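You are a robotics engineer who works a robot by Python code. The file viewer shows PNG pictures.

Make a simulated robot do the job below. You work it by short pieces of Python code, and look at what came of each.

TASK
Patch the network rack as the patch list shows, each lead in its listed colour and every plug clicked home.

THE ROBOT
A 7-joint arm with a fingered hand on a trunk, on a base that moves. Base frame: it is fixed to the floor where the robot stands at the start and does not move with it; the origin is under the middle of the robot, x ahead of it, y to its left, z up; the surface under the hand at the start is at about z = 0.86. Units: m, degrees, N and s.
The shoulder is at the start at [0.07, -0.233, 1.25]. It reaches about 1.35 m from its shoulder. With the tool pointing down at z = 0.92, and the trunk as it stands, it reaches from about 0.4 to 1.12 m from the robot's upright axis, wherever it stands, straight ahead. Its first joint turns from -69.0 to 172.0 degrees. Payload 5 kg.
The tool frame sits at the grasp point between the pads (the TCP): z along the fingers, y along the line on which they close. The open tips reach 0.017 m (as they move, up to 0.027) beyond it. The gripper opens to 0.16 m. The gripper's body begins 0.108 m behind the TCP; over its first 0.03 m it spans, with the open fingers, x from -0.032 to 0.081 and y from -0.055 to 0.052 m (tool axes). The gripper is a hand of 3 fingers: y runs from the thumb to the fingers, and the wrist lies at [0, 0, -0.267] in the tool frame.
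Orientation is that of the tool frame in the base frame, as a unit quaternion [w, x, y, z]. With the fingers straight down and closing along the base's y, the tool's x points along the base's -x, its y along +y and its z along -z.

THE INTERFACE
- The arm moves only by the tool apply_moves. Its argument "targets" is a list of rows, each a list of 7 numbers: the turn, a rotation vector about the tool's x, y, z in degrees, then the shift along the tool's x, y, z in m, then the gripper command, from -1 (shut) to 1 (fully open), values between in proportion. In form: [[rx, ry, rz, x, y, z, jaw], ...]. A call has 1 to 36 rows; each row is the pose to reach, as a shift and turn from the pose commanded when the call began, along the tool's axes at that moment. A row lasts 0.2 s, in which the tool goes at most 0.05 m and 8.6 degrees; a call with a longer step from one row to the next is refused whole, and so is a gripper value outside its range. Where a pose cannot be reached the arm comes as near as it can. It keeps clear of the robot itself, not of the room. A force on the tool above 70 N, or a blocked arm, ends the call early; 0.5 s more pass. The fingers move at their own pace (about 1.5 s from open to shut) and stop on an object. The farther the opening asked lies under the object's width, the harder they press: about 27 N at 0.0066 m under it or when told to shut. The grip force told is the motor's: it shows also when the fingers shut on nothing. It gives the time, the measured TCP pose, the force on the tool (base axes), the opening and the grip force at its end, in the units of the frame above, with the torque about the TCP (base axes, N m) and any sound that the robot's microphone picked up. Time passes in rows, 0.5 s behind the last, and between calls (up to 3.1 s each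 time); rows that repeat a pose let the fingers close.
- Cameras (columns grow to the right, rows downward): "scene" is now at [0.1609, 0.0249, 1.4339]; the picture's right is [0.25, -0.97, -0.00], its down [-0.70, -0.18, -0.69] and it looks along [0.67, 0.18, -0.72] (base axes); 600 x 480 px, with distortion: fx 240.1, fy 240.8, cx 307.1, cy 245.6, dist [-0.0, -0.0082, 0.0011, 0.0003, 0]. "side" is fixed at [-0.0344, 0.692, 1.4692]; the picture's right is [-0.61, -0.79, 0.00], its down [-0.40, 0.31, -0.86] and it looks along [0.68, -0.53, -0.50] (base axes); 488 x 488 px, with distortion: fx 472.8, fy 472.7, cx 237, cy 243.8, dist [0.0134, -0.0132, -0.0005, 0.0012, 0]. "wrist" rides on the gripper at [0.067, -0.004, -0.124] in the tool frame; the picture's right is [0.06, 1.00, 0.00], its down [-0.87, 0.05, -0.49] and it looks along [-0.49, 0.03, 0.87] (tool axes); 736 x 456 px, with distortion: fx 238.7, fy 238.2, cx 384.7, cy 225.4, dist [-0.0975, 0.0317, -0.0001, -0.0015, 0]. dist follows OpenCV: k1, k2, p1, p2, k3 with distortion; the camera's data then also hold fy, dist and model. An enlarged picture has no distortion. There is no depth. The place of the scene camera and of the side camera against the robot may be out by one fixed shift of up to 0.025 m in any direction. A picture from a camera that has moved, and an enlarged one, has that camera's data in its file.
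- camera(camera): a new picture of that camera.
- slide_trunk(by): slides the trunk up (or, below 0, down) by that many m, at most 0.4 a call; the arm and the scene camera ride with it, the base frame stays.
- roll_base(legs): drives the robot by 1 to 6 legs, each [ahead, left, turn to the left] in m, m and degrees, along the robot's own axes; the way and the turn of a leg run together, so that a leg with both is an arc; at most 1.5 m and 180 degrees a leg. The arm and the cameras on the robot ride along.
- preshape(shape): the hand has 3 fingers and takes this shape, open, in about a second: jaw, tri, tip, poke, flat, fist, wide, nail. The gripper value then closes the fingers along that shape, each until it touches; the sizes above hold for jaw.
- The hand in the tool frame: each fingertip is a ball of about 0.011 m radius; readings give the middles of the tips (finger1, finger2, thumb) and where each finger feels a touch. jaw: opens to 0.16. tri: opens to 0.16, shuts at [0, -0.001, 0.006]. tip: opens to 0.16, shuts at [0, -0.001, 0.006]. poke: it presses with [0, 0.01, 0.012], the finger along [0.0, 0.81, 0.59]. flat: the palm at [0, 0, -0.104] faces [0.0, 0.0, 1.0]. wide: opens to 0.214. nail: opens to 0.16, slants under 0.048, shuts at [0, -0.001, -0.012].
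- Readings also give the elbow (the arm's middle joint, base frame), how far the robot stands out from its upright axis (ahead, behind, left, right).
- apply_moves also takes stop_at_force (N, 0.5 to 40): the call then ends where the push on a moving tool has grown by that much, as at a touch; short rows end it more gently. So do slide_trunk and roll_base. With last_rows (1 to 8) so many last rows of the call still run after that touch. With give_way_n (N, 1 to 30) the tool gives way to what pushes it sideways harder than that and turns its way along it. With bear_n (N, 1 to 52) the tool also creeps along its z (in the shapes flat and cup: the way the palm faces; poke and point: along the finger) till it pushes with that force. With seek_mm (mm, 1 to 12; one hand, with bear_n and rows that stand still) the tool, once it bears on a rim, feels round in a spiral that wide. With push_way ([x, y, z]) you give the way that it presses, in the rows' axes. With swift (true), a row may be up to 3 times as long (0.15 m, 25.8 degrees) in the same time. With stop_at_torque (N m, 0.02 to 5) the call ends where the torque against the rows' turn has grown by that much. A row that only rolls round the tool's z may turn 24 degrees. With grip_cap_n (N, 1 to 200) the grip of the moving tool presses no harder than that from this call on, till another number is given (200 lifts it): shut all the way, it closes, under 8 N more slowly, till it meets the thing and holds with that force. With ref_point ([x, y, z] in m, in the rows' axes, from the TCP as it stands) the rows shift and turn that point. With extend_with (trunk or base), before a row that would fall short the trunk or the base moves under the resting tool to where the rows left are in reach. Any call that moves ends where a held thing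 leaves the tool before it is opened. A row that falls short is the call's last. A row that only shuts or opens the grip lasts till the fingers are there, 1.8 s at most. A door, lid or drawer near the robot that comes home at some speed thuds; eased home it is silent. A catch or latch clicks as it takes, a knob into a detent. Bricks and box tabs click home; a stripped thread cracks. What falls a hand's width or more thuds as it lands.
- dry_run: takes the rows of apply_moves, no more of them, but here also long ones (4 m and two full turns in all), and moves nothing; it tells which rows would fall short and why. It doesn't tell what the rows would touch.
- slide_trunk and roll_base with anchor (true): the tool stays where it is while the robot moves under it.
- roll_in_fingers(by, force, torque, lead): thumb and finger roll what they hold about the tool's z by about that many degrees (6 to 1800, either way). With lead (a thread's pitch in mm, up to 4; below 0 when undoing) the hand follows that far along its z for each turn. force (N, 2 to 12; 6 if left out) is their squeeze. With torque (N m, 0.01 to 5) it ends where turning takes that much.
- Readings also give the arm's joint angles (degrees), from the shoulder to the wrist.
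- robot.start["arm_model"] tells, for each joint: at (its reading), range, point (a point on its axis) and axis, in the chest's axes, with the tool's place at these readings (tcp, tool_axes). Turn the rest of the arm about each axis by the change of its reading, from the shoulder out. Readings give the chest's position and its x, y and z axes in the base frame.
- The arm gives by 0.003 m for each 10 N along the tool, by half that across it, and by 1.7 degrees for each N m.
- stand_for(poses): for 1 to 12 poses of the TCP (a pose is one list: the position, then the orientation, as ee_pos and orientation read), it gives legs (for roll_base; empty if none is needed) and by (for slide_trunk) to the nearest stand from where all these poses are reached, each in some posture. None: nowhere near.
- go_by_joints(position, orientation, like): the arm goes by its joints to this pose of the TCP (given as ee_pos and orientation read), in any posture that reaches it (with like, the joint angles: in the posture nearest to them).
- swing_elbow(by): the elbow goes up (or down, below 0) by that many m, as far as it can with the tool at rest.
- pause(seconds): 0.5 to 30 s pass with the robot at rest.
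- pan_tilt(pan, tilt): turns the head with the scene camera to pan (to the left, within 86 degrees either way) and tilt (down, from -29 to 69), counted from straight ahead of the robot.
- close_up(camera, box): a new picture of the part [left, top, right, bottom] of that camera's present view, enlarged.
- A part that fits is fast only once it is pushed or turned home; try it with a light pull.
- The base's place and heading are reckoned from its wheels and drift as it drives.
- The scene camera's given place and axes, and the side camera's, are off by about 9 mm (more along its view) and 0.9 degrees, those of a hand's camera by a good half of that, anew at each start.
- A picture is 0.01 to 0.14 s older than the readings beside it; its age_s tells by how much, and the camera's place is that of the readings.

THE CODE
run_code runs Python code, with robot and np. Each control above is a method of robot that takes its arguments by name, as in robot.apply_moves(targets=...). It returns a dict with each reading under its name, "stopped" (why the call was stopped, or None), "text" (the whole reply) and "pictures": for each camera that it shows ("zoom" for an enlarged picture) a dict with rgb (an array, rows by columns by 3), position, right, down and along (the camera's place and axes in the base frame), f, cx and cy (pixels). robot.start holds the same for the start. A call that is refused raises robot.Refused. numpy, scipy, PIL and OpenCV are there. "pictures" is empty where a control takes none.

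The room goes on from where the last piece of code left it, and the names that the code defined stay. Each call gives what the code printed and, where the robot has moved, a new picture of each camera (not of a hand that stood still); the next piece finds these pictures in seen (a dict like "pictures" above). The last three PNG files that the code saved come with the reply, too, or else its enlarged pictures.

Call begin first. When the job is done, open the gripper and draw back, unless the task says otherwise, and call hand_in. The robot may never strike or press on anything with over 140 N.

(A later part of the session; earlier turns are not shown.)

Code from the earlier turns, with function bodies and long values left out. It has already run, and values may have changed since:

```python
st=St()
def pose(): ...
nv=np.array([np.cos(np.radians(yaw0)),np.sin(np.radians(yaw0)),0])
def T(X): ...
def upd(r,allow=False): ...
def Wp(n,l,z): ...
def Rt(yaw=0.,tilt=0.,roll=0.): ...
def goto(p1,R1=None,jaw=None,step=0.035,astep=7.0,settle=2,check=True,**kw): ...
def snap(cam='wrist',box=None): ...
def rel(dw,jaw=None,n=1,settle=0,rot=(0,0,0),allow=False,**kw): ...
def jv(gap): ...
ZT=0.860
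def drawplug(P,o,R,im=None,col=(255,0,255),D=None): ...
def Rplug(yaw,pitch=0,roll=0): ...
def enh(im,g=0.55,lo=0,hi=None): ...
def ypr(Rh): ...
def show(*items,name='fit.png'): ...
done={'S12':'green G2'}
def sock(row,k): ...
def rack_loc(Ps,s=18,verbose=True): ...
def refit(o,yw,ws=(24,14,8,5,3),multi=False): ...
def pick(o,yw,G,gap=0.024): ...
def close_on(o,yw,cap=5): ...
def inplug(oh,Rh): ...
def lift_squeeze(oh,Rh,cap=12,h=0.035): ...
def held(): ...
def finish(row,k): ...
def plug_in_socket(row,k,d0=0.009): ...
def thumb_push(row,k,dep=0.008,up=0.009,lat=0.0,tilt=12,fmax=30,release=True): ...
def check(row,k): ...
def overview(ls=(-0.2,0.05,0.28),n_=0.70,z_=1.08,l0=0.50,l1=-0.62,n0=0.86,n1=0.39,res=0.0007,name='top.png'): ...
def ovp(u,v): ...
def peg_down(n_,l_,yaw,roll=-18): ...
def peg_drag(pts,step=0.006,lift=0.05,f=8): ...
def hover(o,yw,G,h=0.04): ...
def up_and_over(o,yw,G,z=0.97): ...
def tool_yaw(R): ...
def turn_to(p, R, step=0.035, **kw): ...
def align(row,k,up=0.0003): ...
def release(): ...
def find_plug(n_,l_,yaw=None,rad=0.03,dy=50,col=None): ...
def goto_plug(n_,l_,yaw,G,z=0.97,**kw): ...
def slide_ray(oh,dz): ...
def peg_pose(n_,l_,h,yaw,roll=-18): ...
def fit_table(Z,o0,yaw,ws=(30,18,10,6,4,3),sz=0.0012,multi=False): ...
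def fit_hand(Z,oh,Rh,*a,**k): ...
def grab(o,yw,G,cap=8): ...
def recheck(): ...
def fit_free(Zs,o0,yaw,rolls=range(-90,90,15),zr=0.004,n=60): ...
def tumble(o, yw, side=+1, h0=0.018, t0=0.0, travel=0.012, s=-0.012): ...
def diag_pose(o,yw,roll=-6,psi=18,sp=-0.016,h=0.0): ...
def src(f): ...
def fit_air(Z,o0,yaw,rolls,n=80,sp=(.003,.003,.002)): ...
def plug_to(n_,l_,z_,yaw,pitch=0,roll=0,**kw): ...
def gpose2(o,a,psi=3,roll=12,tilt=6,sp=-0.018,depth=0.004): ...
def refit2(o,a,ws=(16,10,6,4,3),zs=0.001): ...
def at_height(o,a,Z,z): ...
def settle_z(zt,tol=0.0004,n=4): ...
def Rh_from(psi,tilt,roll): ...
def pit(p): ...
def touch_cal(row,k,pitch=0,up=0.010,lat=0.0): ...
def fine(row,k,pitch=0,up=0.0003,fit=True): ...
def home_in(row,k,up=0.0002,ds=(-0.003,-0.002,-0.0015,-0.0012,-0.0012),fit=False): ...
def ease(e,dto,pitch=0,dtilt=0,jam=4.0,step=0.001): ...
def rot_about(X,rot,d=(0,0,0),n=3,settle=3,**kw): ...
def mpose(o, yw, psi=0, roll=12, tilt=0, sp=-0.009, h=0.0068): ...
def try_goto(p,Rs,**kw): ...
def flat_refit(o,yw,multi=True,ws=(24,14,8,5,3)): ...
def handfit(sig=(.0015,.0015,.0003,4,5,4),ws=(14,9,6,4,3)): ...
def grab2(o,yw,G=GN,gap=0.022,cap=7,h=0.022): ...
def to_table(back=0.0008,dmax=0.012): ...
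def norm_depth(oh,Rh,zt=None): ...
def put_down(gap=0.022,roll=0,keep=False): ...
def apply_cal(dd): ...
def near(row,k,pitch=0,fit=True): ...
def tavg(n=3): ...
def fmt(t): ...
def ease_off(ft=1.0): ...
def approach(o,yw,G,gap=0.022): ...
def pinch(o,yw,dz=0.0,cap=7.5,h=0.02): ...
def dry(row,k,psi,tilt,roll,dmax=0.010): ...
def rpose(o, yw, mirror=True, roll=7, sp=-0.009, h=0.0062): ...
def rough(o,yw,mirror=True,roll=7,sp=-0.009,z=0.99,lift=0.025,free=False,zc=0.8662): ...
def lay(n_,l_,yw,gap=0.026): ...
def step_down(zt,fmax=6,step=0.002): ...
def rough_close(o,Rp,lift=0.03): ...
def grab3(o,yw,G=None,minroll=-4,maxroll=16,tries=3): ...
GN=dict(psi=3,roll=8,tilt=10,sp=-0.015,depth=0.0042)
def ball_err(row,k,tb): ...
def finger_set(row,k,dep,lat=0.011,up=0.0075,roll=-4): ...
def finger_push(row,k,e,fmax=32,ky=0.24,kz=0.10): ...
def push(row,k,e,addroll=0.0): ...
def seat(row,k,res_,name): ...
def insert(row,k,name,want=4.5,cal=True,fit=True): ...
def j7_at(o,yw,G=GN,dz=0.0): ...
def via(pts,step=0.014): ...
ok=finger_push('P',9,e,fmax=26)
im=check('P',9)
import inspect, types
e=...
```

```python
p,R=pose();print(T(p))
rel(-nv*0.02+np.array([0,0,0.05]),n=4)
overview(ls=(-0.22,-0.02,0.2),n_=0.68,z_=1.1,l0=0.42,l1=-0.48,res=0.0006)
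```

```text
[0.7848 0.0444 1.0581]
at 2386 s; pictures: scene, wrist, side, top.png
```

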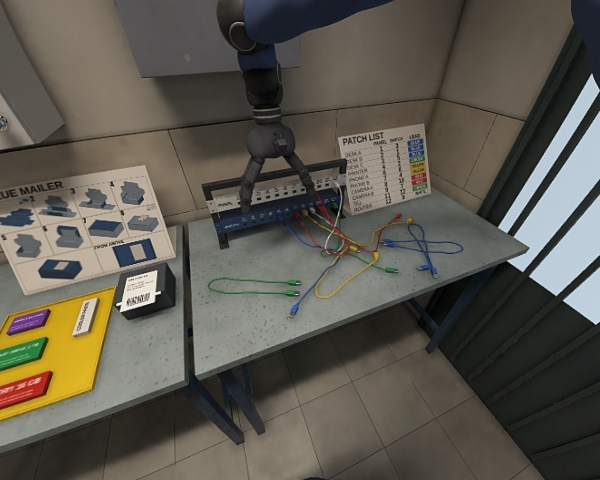

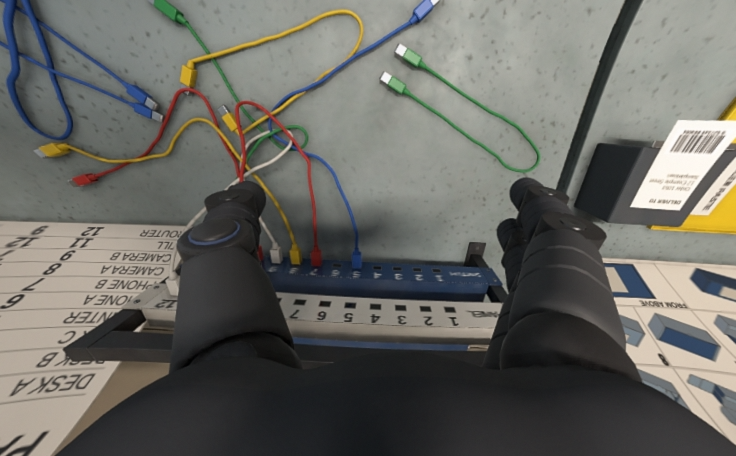

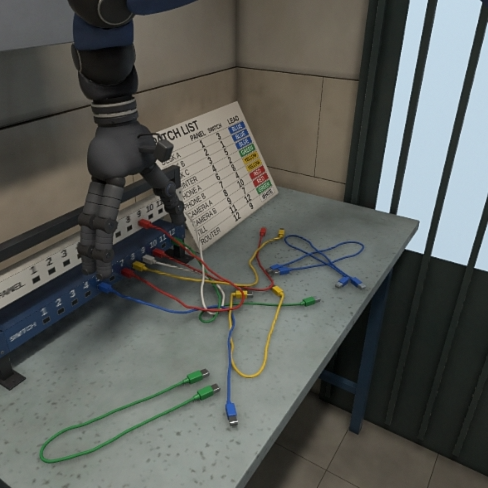

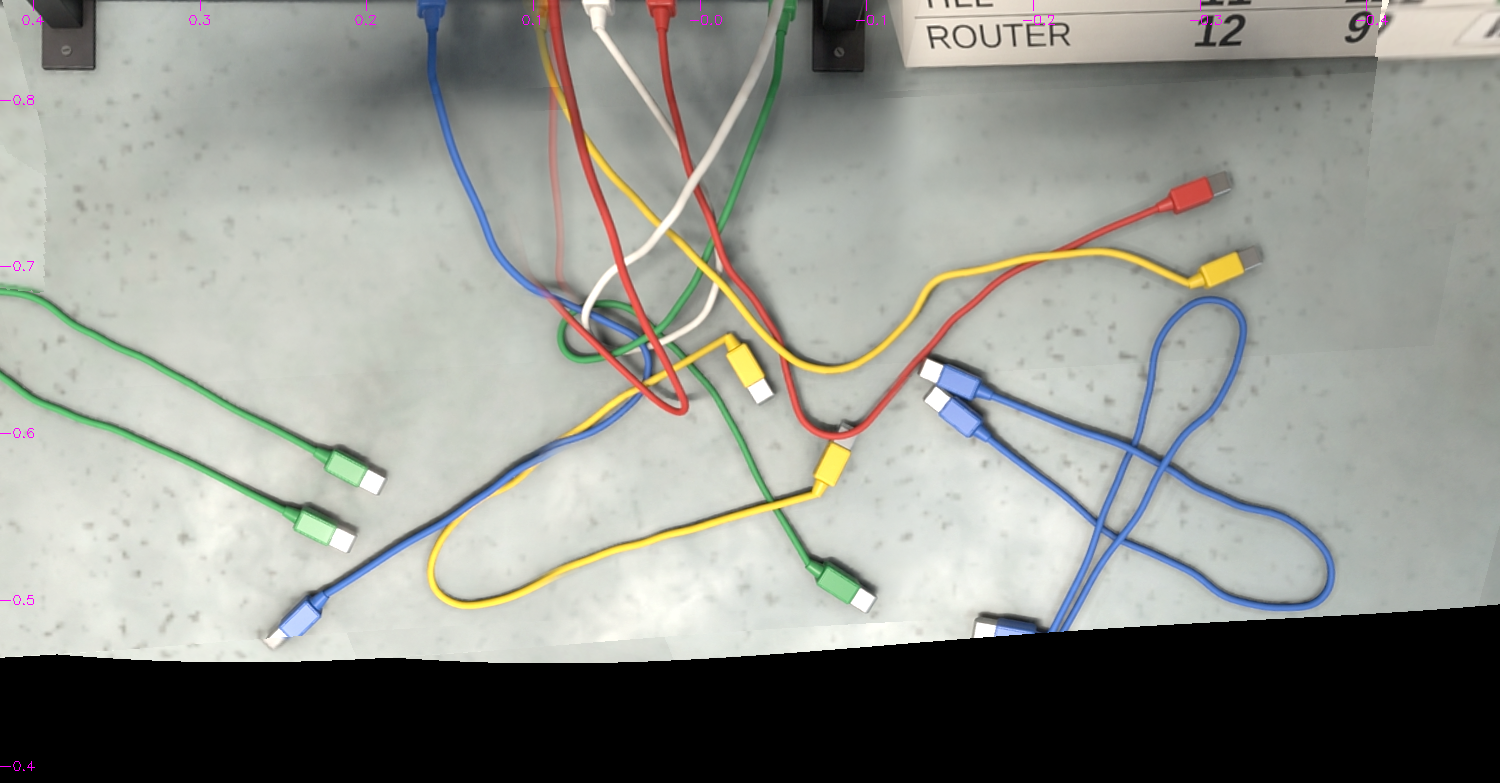

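```python
st.col='yellow'
def above(n_,l_,yw,mirror=True,z=0.935,rad=0.02,dy=30,zt=1.0):
    o=Wp(n_,l_,ZT+0.006)+Rplug(yw)[:,0]*0.012;p,R=rpose(o,yw,mirror);p0,R0=pose()
    if p0[2]<zt-0.01 and np.linalg.norm((p-p0)[:2])>0.03: goto([p0[0],p0[1],zt],R0,settle=0)
    turn_to([p[0],p[1],zt],R,jaw=jv(0.04),grip_cap_n=5)
    goto([p[0],p[1],z],R,jaw=jv(0.04),settle=3,stop_at_force=4);upd(robot.pause(seconds=0.8))
    o,yw=find_plug(n_,l_,yw,rad=rad,dy=dy);o,yw,Z=flat_refit(o,yw);show(drawplug(Z,o,Rplug(yw),enh(Z['rgb'],0.7)));return o,yw
o,yw=above(0.643,-0.027,-149,True,z=0.95)
```

```text
found [ 0.6296 -0.0339  0.866 ] -147 0.55
plug [ 0.6296 -0.0336  0.8662] yaw -148.6 rms 0.75 sc 129 dz 0.6 |
at 2393 s; pictures: scene, wrist, side, fit.png
```

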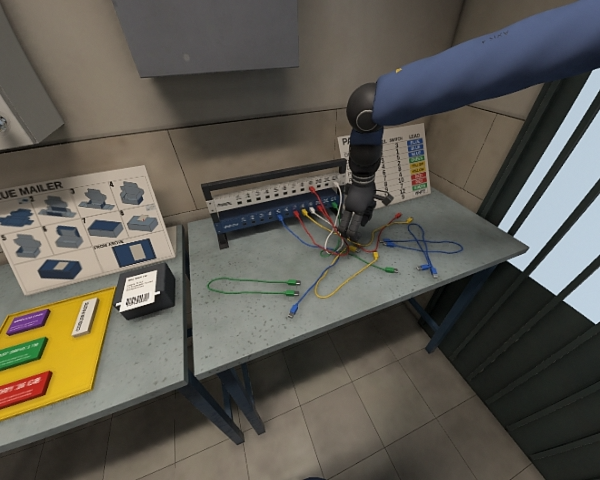

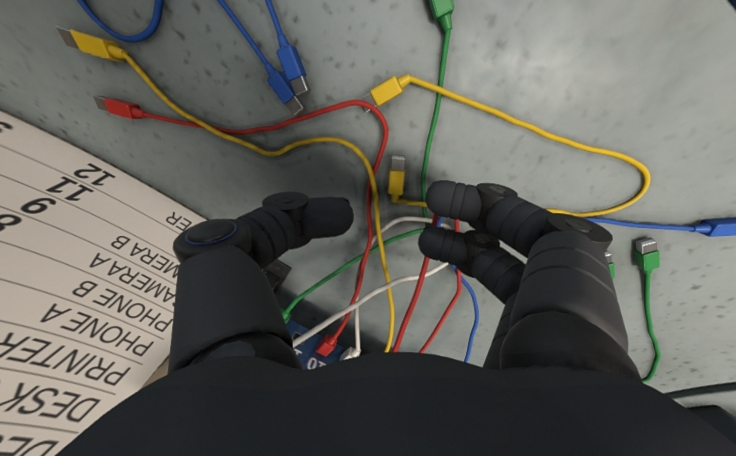

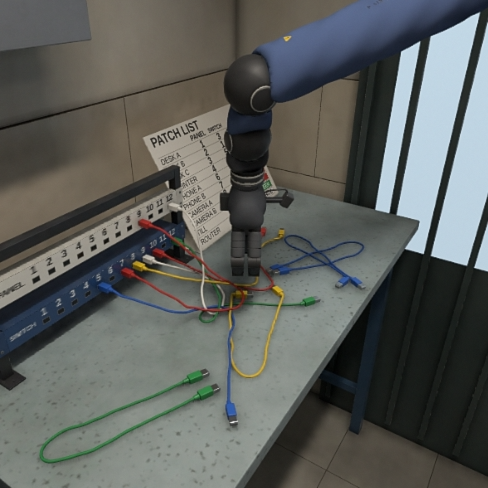

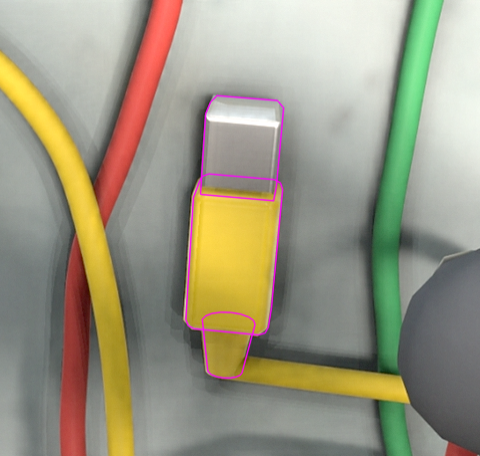

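```python
rough(o,yw,mirror=True,roll=7,lift=0.015)
```

```text
plug [ 0.6308 -0.0336  0.8664] yaw -148.3 rms 0.64 sc 154 dz 1.1 | plug [ 0.63   -0.0335  0.8661] yaw -148.3 rms 0.77 sc 184 dz 0.1 | closed z 0.8644 [[12.1, 6.4, -3.0], [-13.3, 5.4, -5.8], [-0.9, -7.2, -5.9]]
lifted 5.4 [[12.5, 4.8, -2.1], [-11.4, 5.1, -4.3], [-5.3, -9.1, -2.1]]
at 2406 s; pictures: scene, wrist, side, fit.png
```

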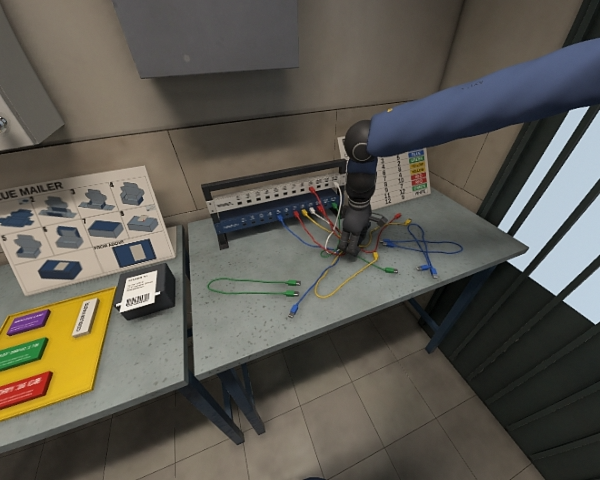

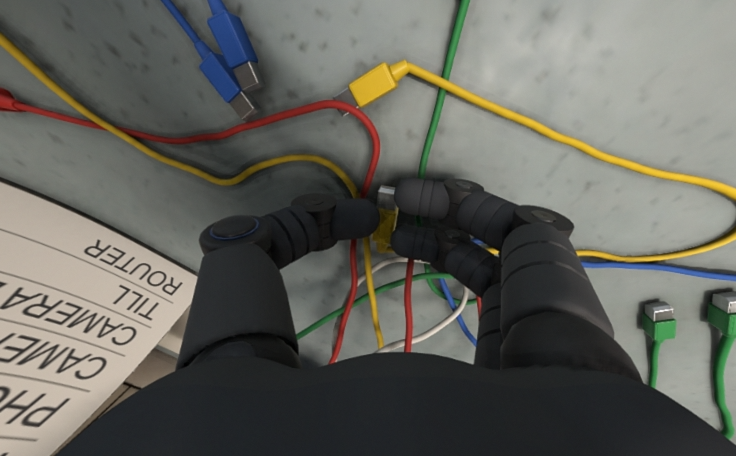

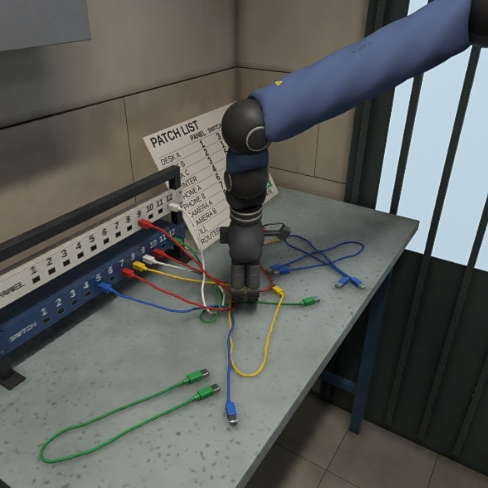

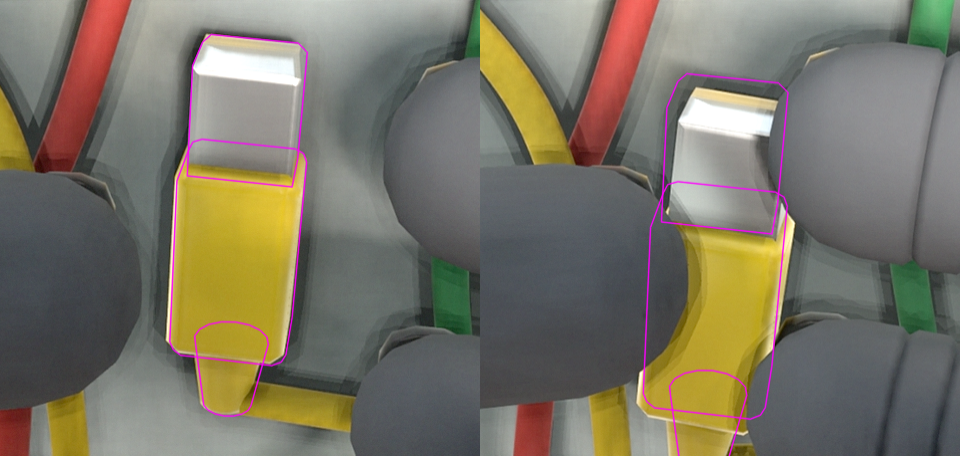

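```python
via([(0.60,-0.045,0.895,-125,0),(0.55,-0.045,0.905,-110,0),(0.53,-0.02,0.94,-105,0)])
```

```text
[[12.0, 5.3, -2.4], [-12.6, 5.0, -3.8], [-5.0, -8.8, -1.9]] [ 0.  -0.1 -0. ]
at 2412 s; pictures: scene, wrist, side
```

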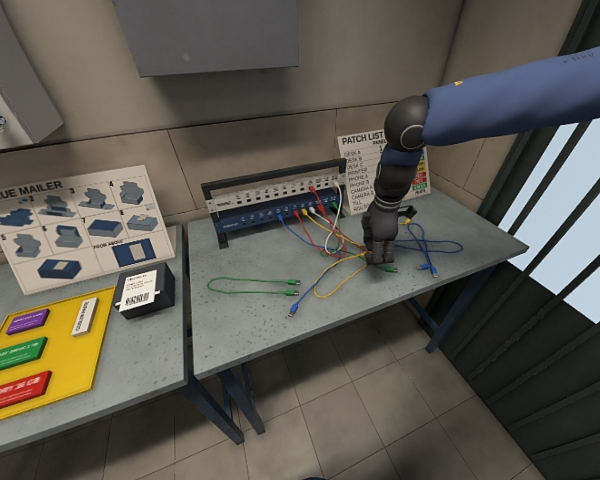

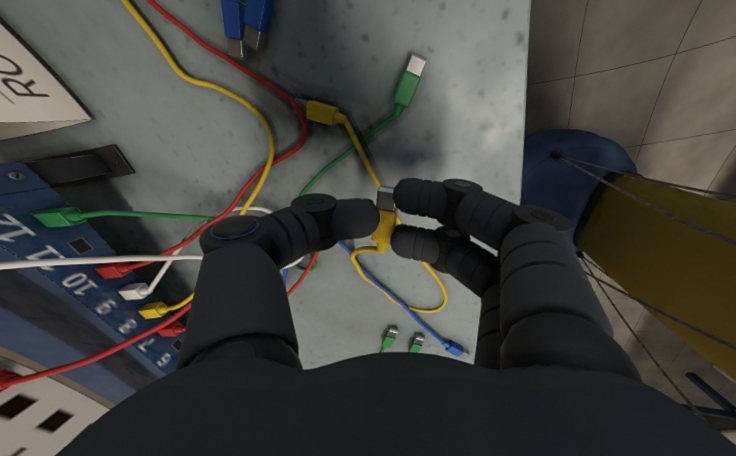

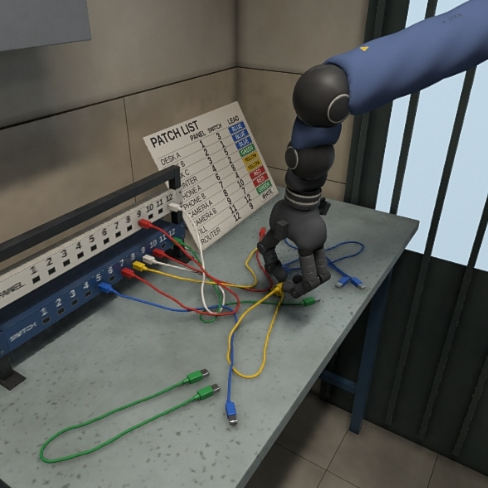

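```python
via([(0.55,0.04,0.99,-85,0),(0.61,0.12,0.99,-45,0),(0.68,0.18,0.95,0,0),(0.725,0.215,0.90,20,0)])
Z=snap('side',[100,240,330,450]);show(enh(Z['rgb'],0.8))
```

```text
[[11.1, 5.3, -1.4], [-13.4, 5.1, -4.2], [-3.7, -8.9, -2.0]] [ 0.2 -0.1 -0.4]
at 2423 s; pictures: scene, wrist, side, fit.png
```

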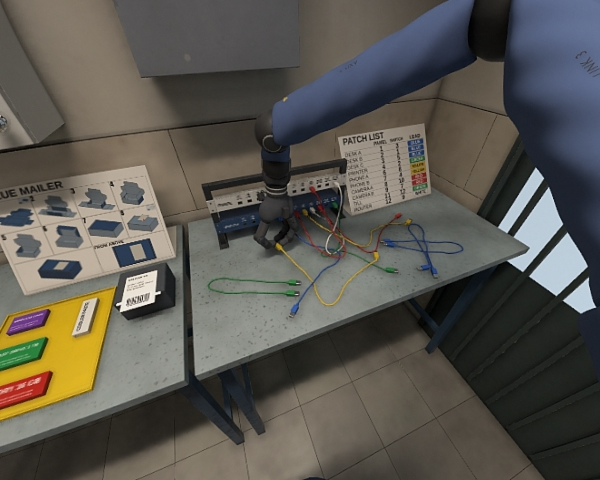

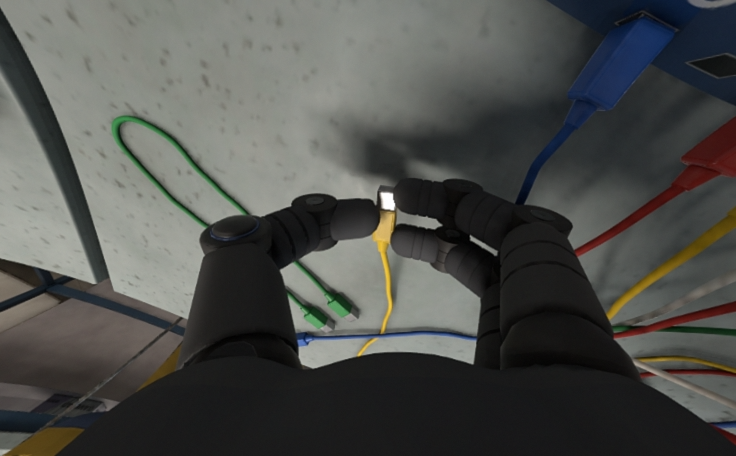

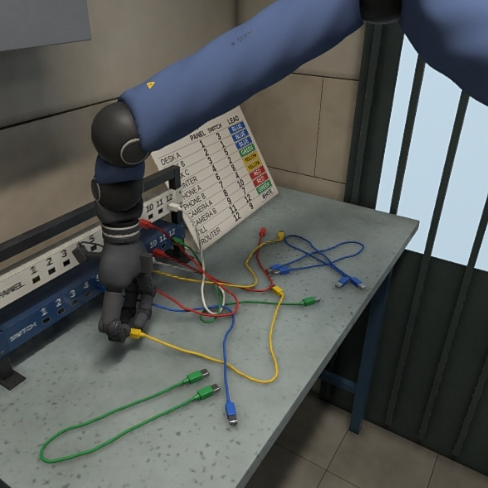

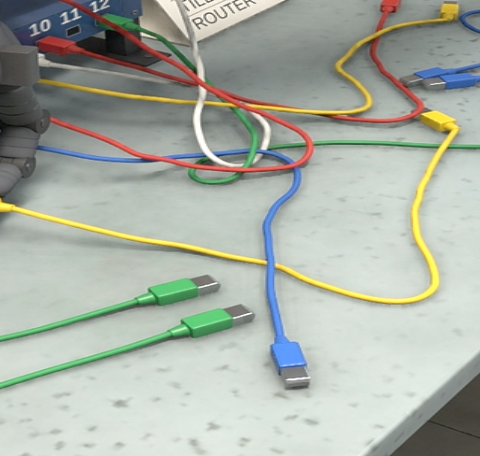

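```python
o,yw=lay(0.725,0.217,20)
p,R=pose();goto(p-nv*0.06+[0,0,0.07],R,settle=0)
o,yw=goto_plug(0.714,0.213,20,GN,rad=0.02,dy=30)
```

```text
STOPPED: stopped in row 9: the force on the tool changed by as much as was asked; the commanded pose now lies on the row's line, as far along as the tool got
laid [0.7258 0.2176 0.867 ]
found [0.7282 0.2186 0.866 ] 18 0.60
plug [0.7271 0.2203 0.867 ] yaw 21.8 rms 0.77 sc 178 dz 3.7 |
at 2444 s; pictures: scene, wrist, side, fit.png
```

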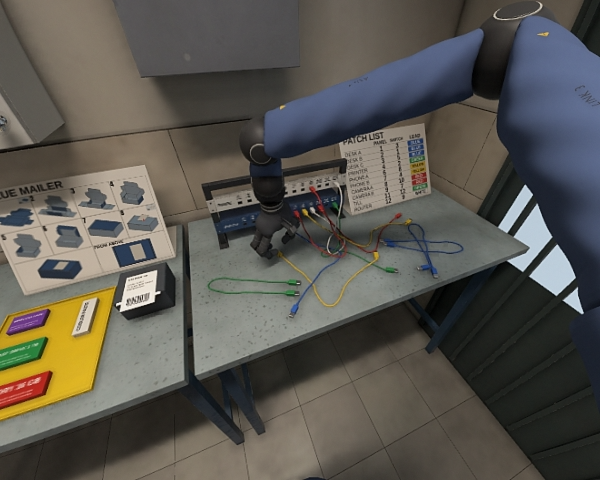

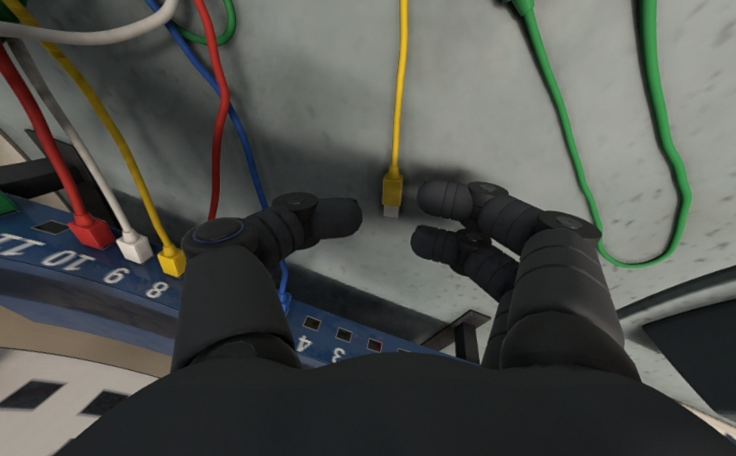

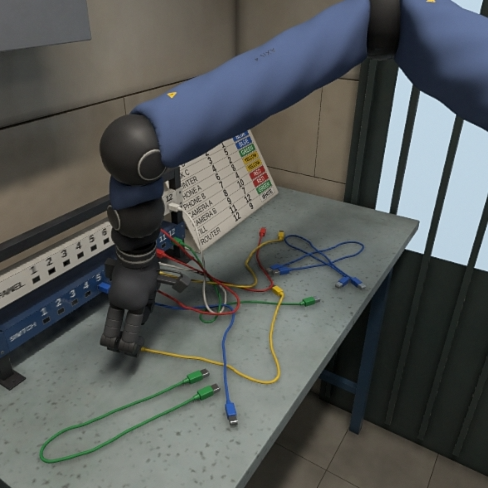

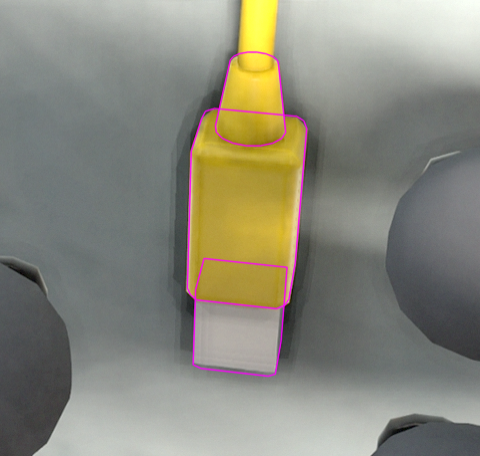

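```python
ok=grab3(o,yw,minroll=-4,maxroll=10);print(ok)
```

```text
plug [0.7243 0.2195 0.867 ] yaw 21.9 rms 0.69 sc 160 dz 3.4 |  err [-0.9 -0.7 -9.7]
plug [0.7256 0.2186 0.867 ] yaw 21.5 rms 0.83 sc 167 dz 3.5 |  err [ 0.  -0.7 -1.8]
STOPPED: stopped in row 9: the force on the tool changed by as much as was asked; the commanded pose now lies on the row's line, as far along as the tool got
table f -0.1 z 0.8644 [False, False, False]
 closed [[8.9, 0.8, -2.2], [-8.6, 4.0, -1.9], [-3.6, -10.0, -4.2]]
 closed [[9.1, 2.1, -3.0], [-9.7, 5.8, -2.1], [-3.2, -8.6, -3.8]]
 closed [[9.4, 2.9, -1.5], [-10.9, 5.8, -2.6], [1.1, -7.8, -7.0]]
in hand d mm [-1.4  2.  -0.1] ypr [-0.2 -1.7  0. ] rms 0.57 score 88 sd [0.2 0.  0.3 0.2 0.3 0.5]
oh [-22.3  -0.6   2.5] [ 4.  11.6  8.1]
 lifted 7.4 [[9.1, 3.2, -1.4], [-8.6, 6.1, -1.5], [-2.0, -7.7, -4.7]]
in hand d mm [0.7 0.2 0.1] ypr [-1.2 -2.4 -4. ] rms 0.42 score 90 sd [0.1 0.  0.3 0.1 0.3 0.8]
oh [-21.9  -0.8   4.2] psi,tilt,roll [ 4.2 14.3  4.2] 7.4 [[-31.0, 2.1, -2.5], [-14.1, 5.9, 1.5], [-21.6, -7.6, 4.1]]
== try 0 OK [ 4.2 14.3  4.2]
True
at 2478 s; pictures: scene, wrist, side, fit.png
```

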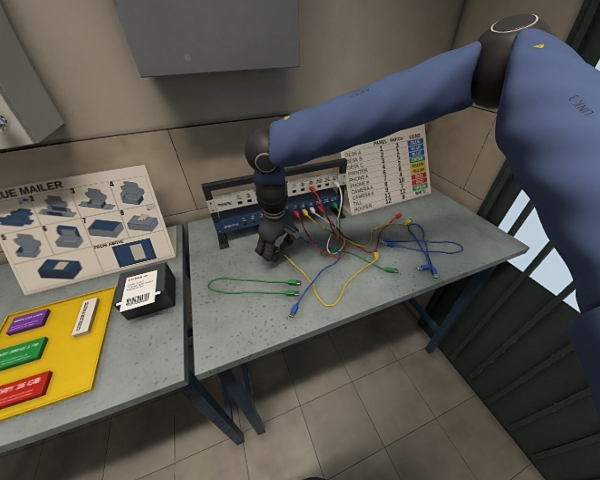

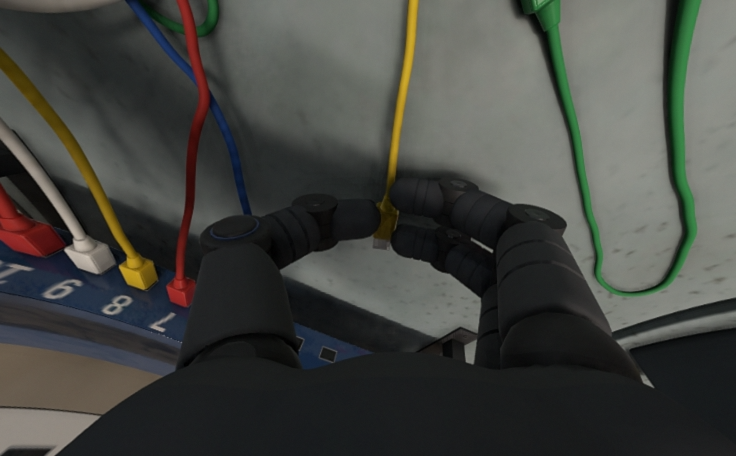

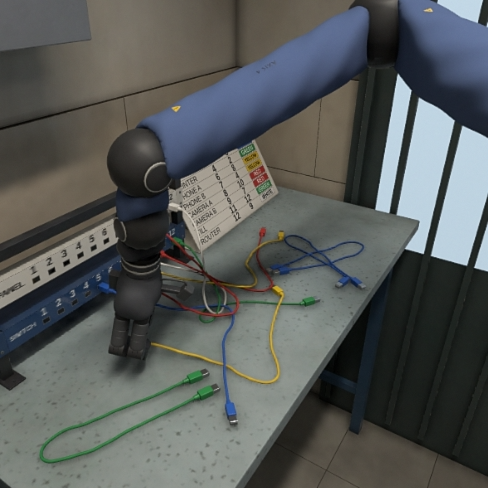

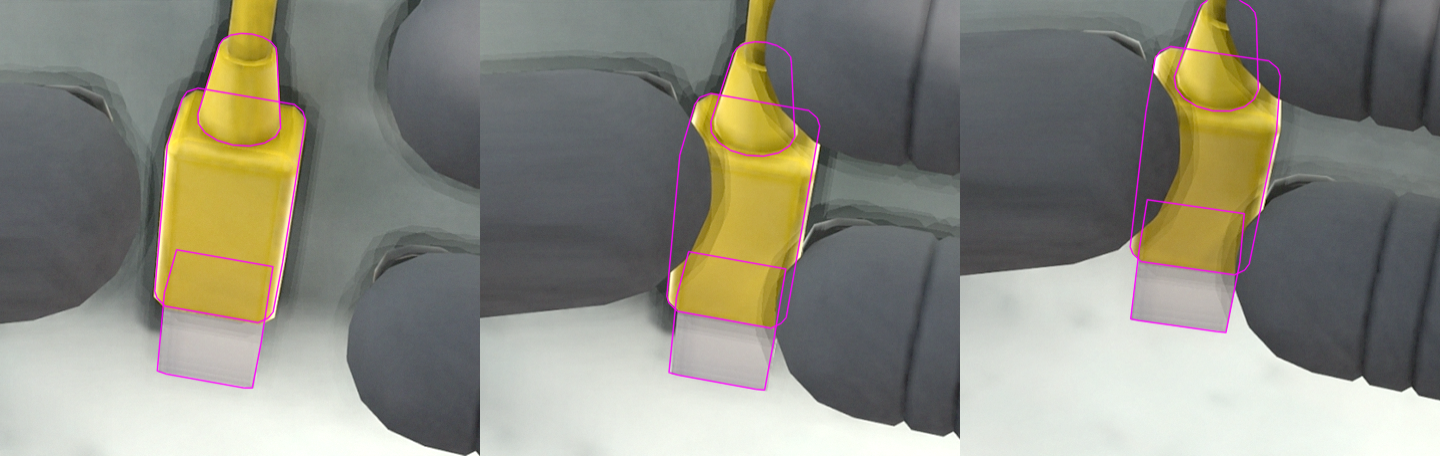

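```python
s_=inspect.getsource(plug_in_socket).replace('np.arange(0.002,0.0145,0.0005)','np.arange(0.005,0.0145,0.0005)');exec(s_)
def pl(row,k): return T(sock(row,k))
print(pl('S',4))
via([(0.745,0.208,0.925,10,0),(0.778,pl('S',4)[1],0.944,0,0)])
insert('S',4,'yellow Y1',want=4.5)
```

```text
[0.8378 0.1997 0.9298]
[[8.9, 2.7, -1.0], [-8.7, 6.6, -2.5], [-2.2, -7.6, -4.6]] [-0.2 -0.1 -0.3]
in hand d mm [-0.   0.2  0.1] ypr [-0.3  0.  -1.7] rms 0.47 score 93 sd [0.1 0.  0.3 0.1 0.3 0.6]
oh [-21.8  -0.8   4.2] psi,tilt,roll [ 4.1 14.4  2.5] 7.9 [[-31.2, 1.5, -2.8], [-14.8, 6.6, 2.9], [-20.8, -7.9, 3.9]]
a0 -0.2
e [-1.5 -0.5  0.6] [ 0.8 -2.6 -0.4] [[8.7, 2.6, -1.7], [-9.1, 7.0, -1.0], [-1.1, -6.9, -6.4]]
-0.3:[0.3, -0.3, -0.5] 0.8:[0.4, 0.2, -0.2] 1.6:[-1.3, 0.6, -0.5] 2.4:[-2.5, 0.9, 0.3] 3.4:[-3.4, 1.1, 0.1] 4.2:[-4.6, 0.3, -0.2] 5.5:[-3.9, -0.5, 1.3] 6.5:[-4.1, 0.0, 1.6] 7.2:[-6.1, 0.8, 0.3] 7.7:[-9.0, -0.0, -0.4] [[8.6, 2.4, -1.0], [-9.0, 7.3, -0.8], [-2.7, -6.9, -5.1]] 15.6
rack n=2 dt [-0.4 -0.7 -0.4] rms 0.02 | tip-socket (in,left,up) mm [ 7.59 -0.65 -0.32] ypr [ 0.4 -2.9 -3.1]
rack n=3 dt [-0.  -0.5  0.4] rms 0.04 | depth 6.6 [0.1699 0.1677] [ 0.9 -3.2 -0.2] rms 0.83
ball at [-42.2  10.    7. ] [-0.   0.2  0. ] [None, None, None]
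  >> heard: snap
-41.1:[-0.1, -0.3, 0.0] -40.0:[-0.2, 0.4, -0.1] -38.9:[-0.2, 0.3, 0.2] -38.3:[-1.6, -0.2, 0.3] -37.2:[-1.7, 0.3, 0.5] -36.9:[-4.4, 0.6, 0.5] -36.7:[-7.4, 0.7, 0.9] -36.2:[-9.5, 2.2, 0.3] -35.4:[-10.5, 2.2, 1.3] -35.3:[-13.8, 2.6, 1.3] -34.6:[-14.9, 2.2, 1.2] -32.5:[-11.8, 2.9, 0.3] -31.2:[-11.2, 2.6, 0.8]
snapped True [None, [-21.5, 7.1, -4.7], None]
rack n=9 dt [-0.6 -1.2 -0.4] rms 0.09 | depth 12.7 [-0.2721  0.0736] [ 2.6  1.7 -0. ] rms 0.72
OK ['S12', 'S10', 'S5', 'S9', 'S8', 'P12', 'S7', 'P9', 'S4']
at 2554 s; pictures: scene, wrist, side, fit.png
```

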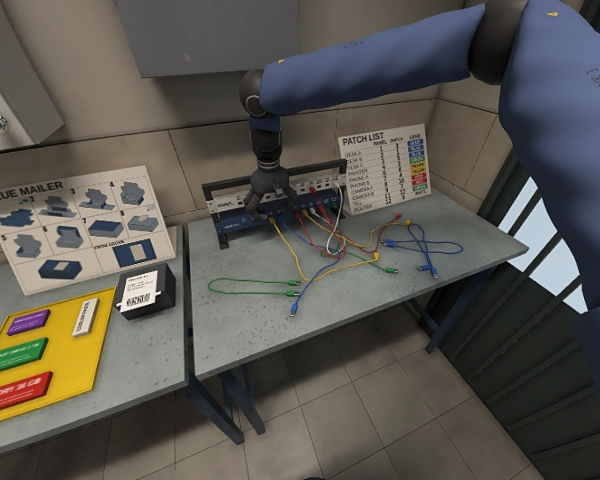

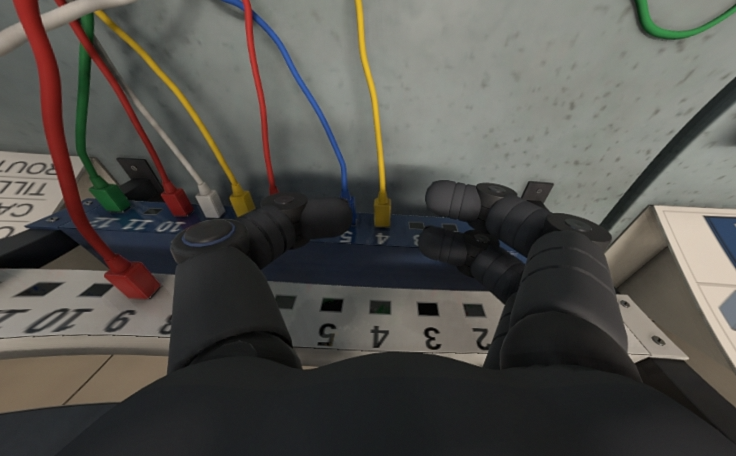

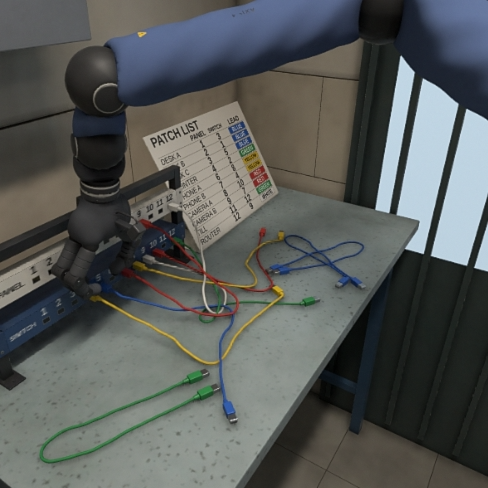

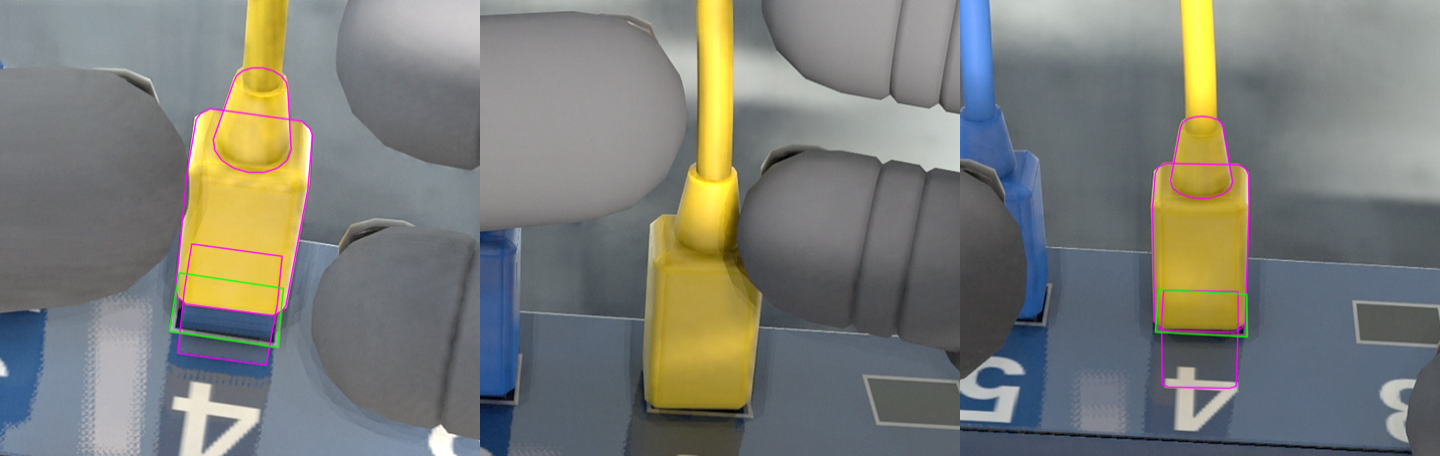

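```python
st.col='red'
p,R=pose();goto(p-nv*0.07+[0,0,0.08],R,settle=0)
goto(Wp(0.62,0.12,1.08),Rt(0,0),settle=0)
o,yw=goto_plug(0.742,-0.295,-70,GN,z=1.06,rad=0.02,dy=30)
```

```text
found [ 0.7466 -0.3047  0.866 ] -72 0.59
plug [ 0.7455 -0.303   0.867 ] yaw -69.8 rms 0.63 sc 165 dz 3.1 |
at 2565 s; pictures: scene, wrist, side, fit.png
```

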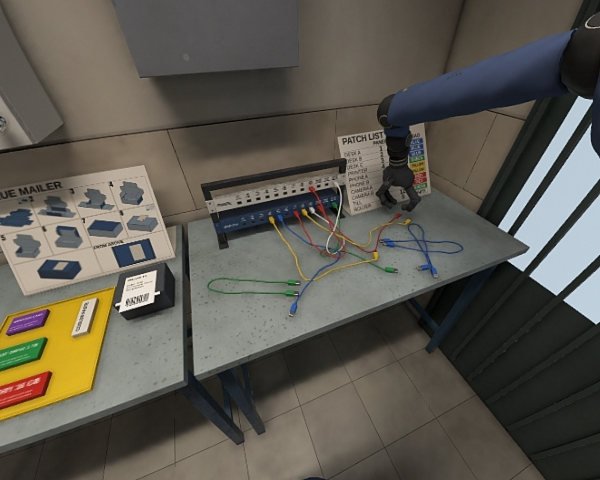

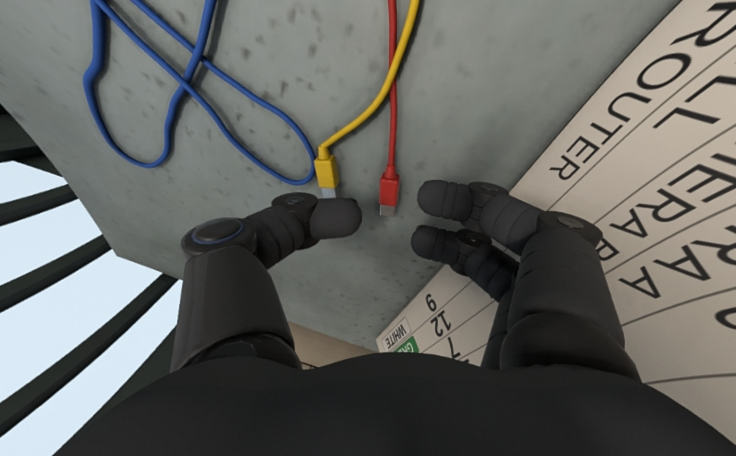

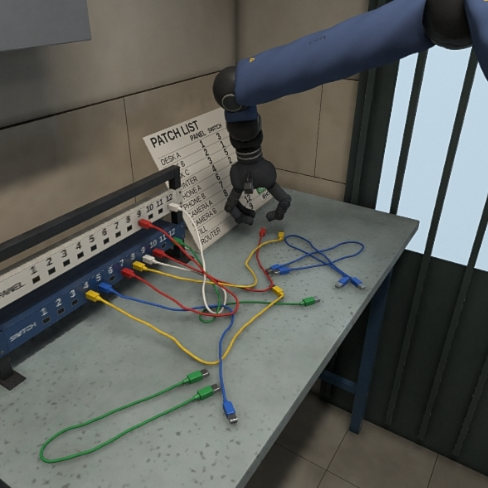

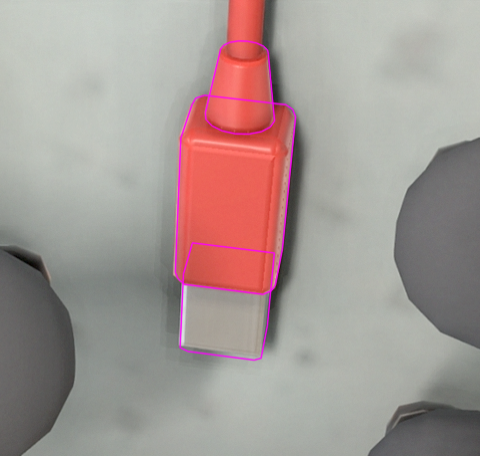

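```python
ok=grab3(o,yw,minroll=-4,maxroll=10);print(ok)
```

```text
plug [ 0.7453 -0.3032  0.8661] yaw -69.6 rms 0.69 sc 168 dz 0.2 |  err [ 2.1 -2.3 -9. ]
plug [ 0.7454 -0.3033  0.867 ] yaw -69.9 rms 0.86 sc 187 dz 3.0 |  err [ 0.9  0.4 -2. ]
STOPPED: stopped in row 7: the force on the tool changed by as much as was asked; the commanded pose now lies on the row's line, as far along as the tool got
table f -0.0 z 0.8655 [True, False, False]
 closed [[8.8, 2.7, -2.9], [-9.7, 4.9, -1.9], [-2.2, -7.7, -4.6]]
 closed [[9.0, 4.3, -2.6], [-12.0, 5.5, -5.1], [-0.1, -7.3, -7.3]]
in hand d mm [-0.3  2.4 -0.2] ypr [-3.  -1.1 -3.2] rms 0.64 score 113 sd [0.2 0.  0.3 0.1 0.3 0.7]
oh [-24.   -0.3   3.5] [ 5.6 11.5  5.2]
 lifted 7.2 [[9.3, 3.7, -2.2], [-9.8, 7.2, -2.9], [-4.1, -6.9, -5.3]]
in hand d mm [0.4 0.1 0.1] ypr [-1.4 -2.9 -5.7] rms 0.51 score 93 sd [0.1 0.  0.3 0.2 0.3 0.7]
oh [-22.6  -0.8   3.4] psi,tilt,roll [ 5.6 15.  -0.3] 7.2 [[-32.4, 1.2, -2.7], [-15.0, 6.4, 2.7], [-19.2, -7.1, 3.5]]
== try 0 bad [ 5.6 15.  -0.3]
STOPPED: stopped in row 8: the force on the tool changed by as much as was asked; the commanded pose now lies on the row's line, as far along as the tool got
down [ 0.7452 -0.3047  0.8681]
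plug [ 0.7478 -0.3037  0.8669] yaw -69.8 rms 0.74 sc 171 dz 2.2 |  err [  1.5   1.5 -12. ]
plug [ 0.7465 -0.3031  0.8664] yaw -70.3 rms 1.05 sc 169 dz 0.9 |  err [-1.5 -1.6 -0.1]
plug [ 0.7471 -0.303   0.8654] yaw -70.4 rms 0.93 sc 174 dz -1.5 |  err [-0.7  0.6  1.2]
STOPPED: stopped in row 5: the force on the tool changed by as much as was asked; the commanded pose now lies on the row's line, as far along as the tool got
table f 0.7 z 0.8649 [True, False, False]
 closed [[9.0, 3.1, -2.1], [-9.2, 5.1, -2.0], [-1.6, -8.9, -4.2]]
 closed [[9.2, 5.5, -2.0], [-9.6, 6.8, -2.0], [-2.9, -6.6, -4.1]]
 closed [[9.4, 2.2, -2.8], [-12.0, 6.3, -5.0], [0.9, -7.9, -8.1]]
in hand d mm [ 1.1 -0.1 -0.3] ypr [ 1.2 -1.   2.2] rms 0.66 score 96 sd [0.2 0.  0.3 0.1 0.4 0.6]
oh [-22.1   0.1   2.3] [ 2.6 11.3 10.4]
 lifted 7.4 [[8.9, 3.0, -2.0], [-8.9, 5.8, -2.1], [-3.4, -8.1, -5.0]]
in hand d mm [0.6 0.3 0.1] ypr [-0.9 -5.1 -8.3] rms 0.74 score 74 sd [0.2 0.  0.3 0.2 0.4 1. ]
oh [-20.5   0.1   3.3] psi,tilt,roll [ 1.1 16.7  2.1] 7.4 [[-30.3, 2.2, -3.9], [-12.4, 6.0, 1.6], [-19.0, -8.2, 3.2]]
== try 1 OK [ 1.1 16.7  2.1]
True
at 2632 s; pictures: scene, wrist, side, fit.png
```

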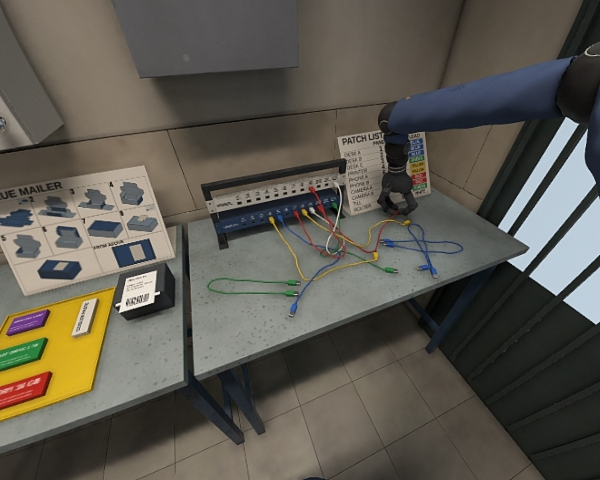

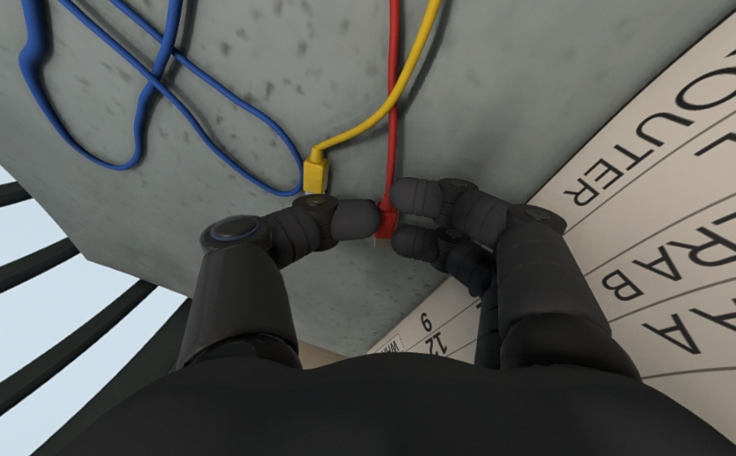

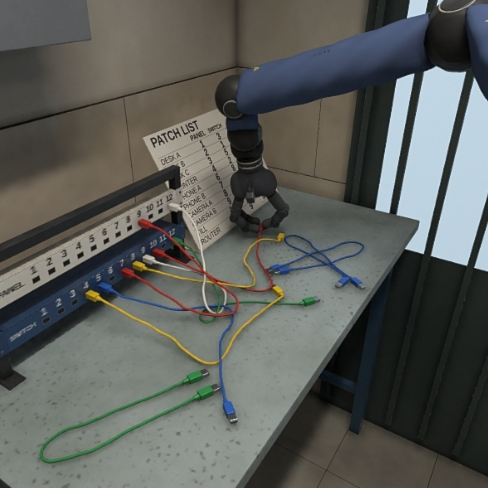

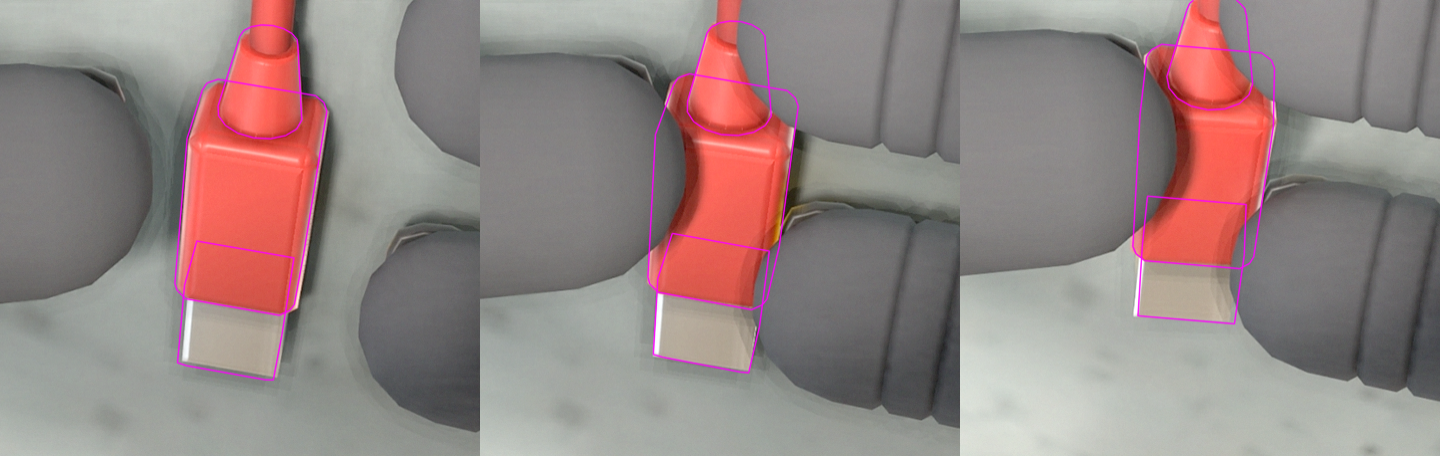

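```python
via([(0.75,-0.23,0.90,-55,0),(0.75,-0.15,0.95,-30,0),(0.73,-0.08,1.02,-12,0)])
Z=snap('side',[140,170,370,380]);show(enh(Z['rgb'],0.8))
```

```text
[[9.2, 3.6, -1.5], [-9.7, 6.3, -0.9], [-3.4, -7.7, -5.1]] [ 0.2 -0.1 -0.2]
at 2639 s; pictures: scene, wrist, side, fit.png
```

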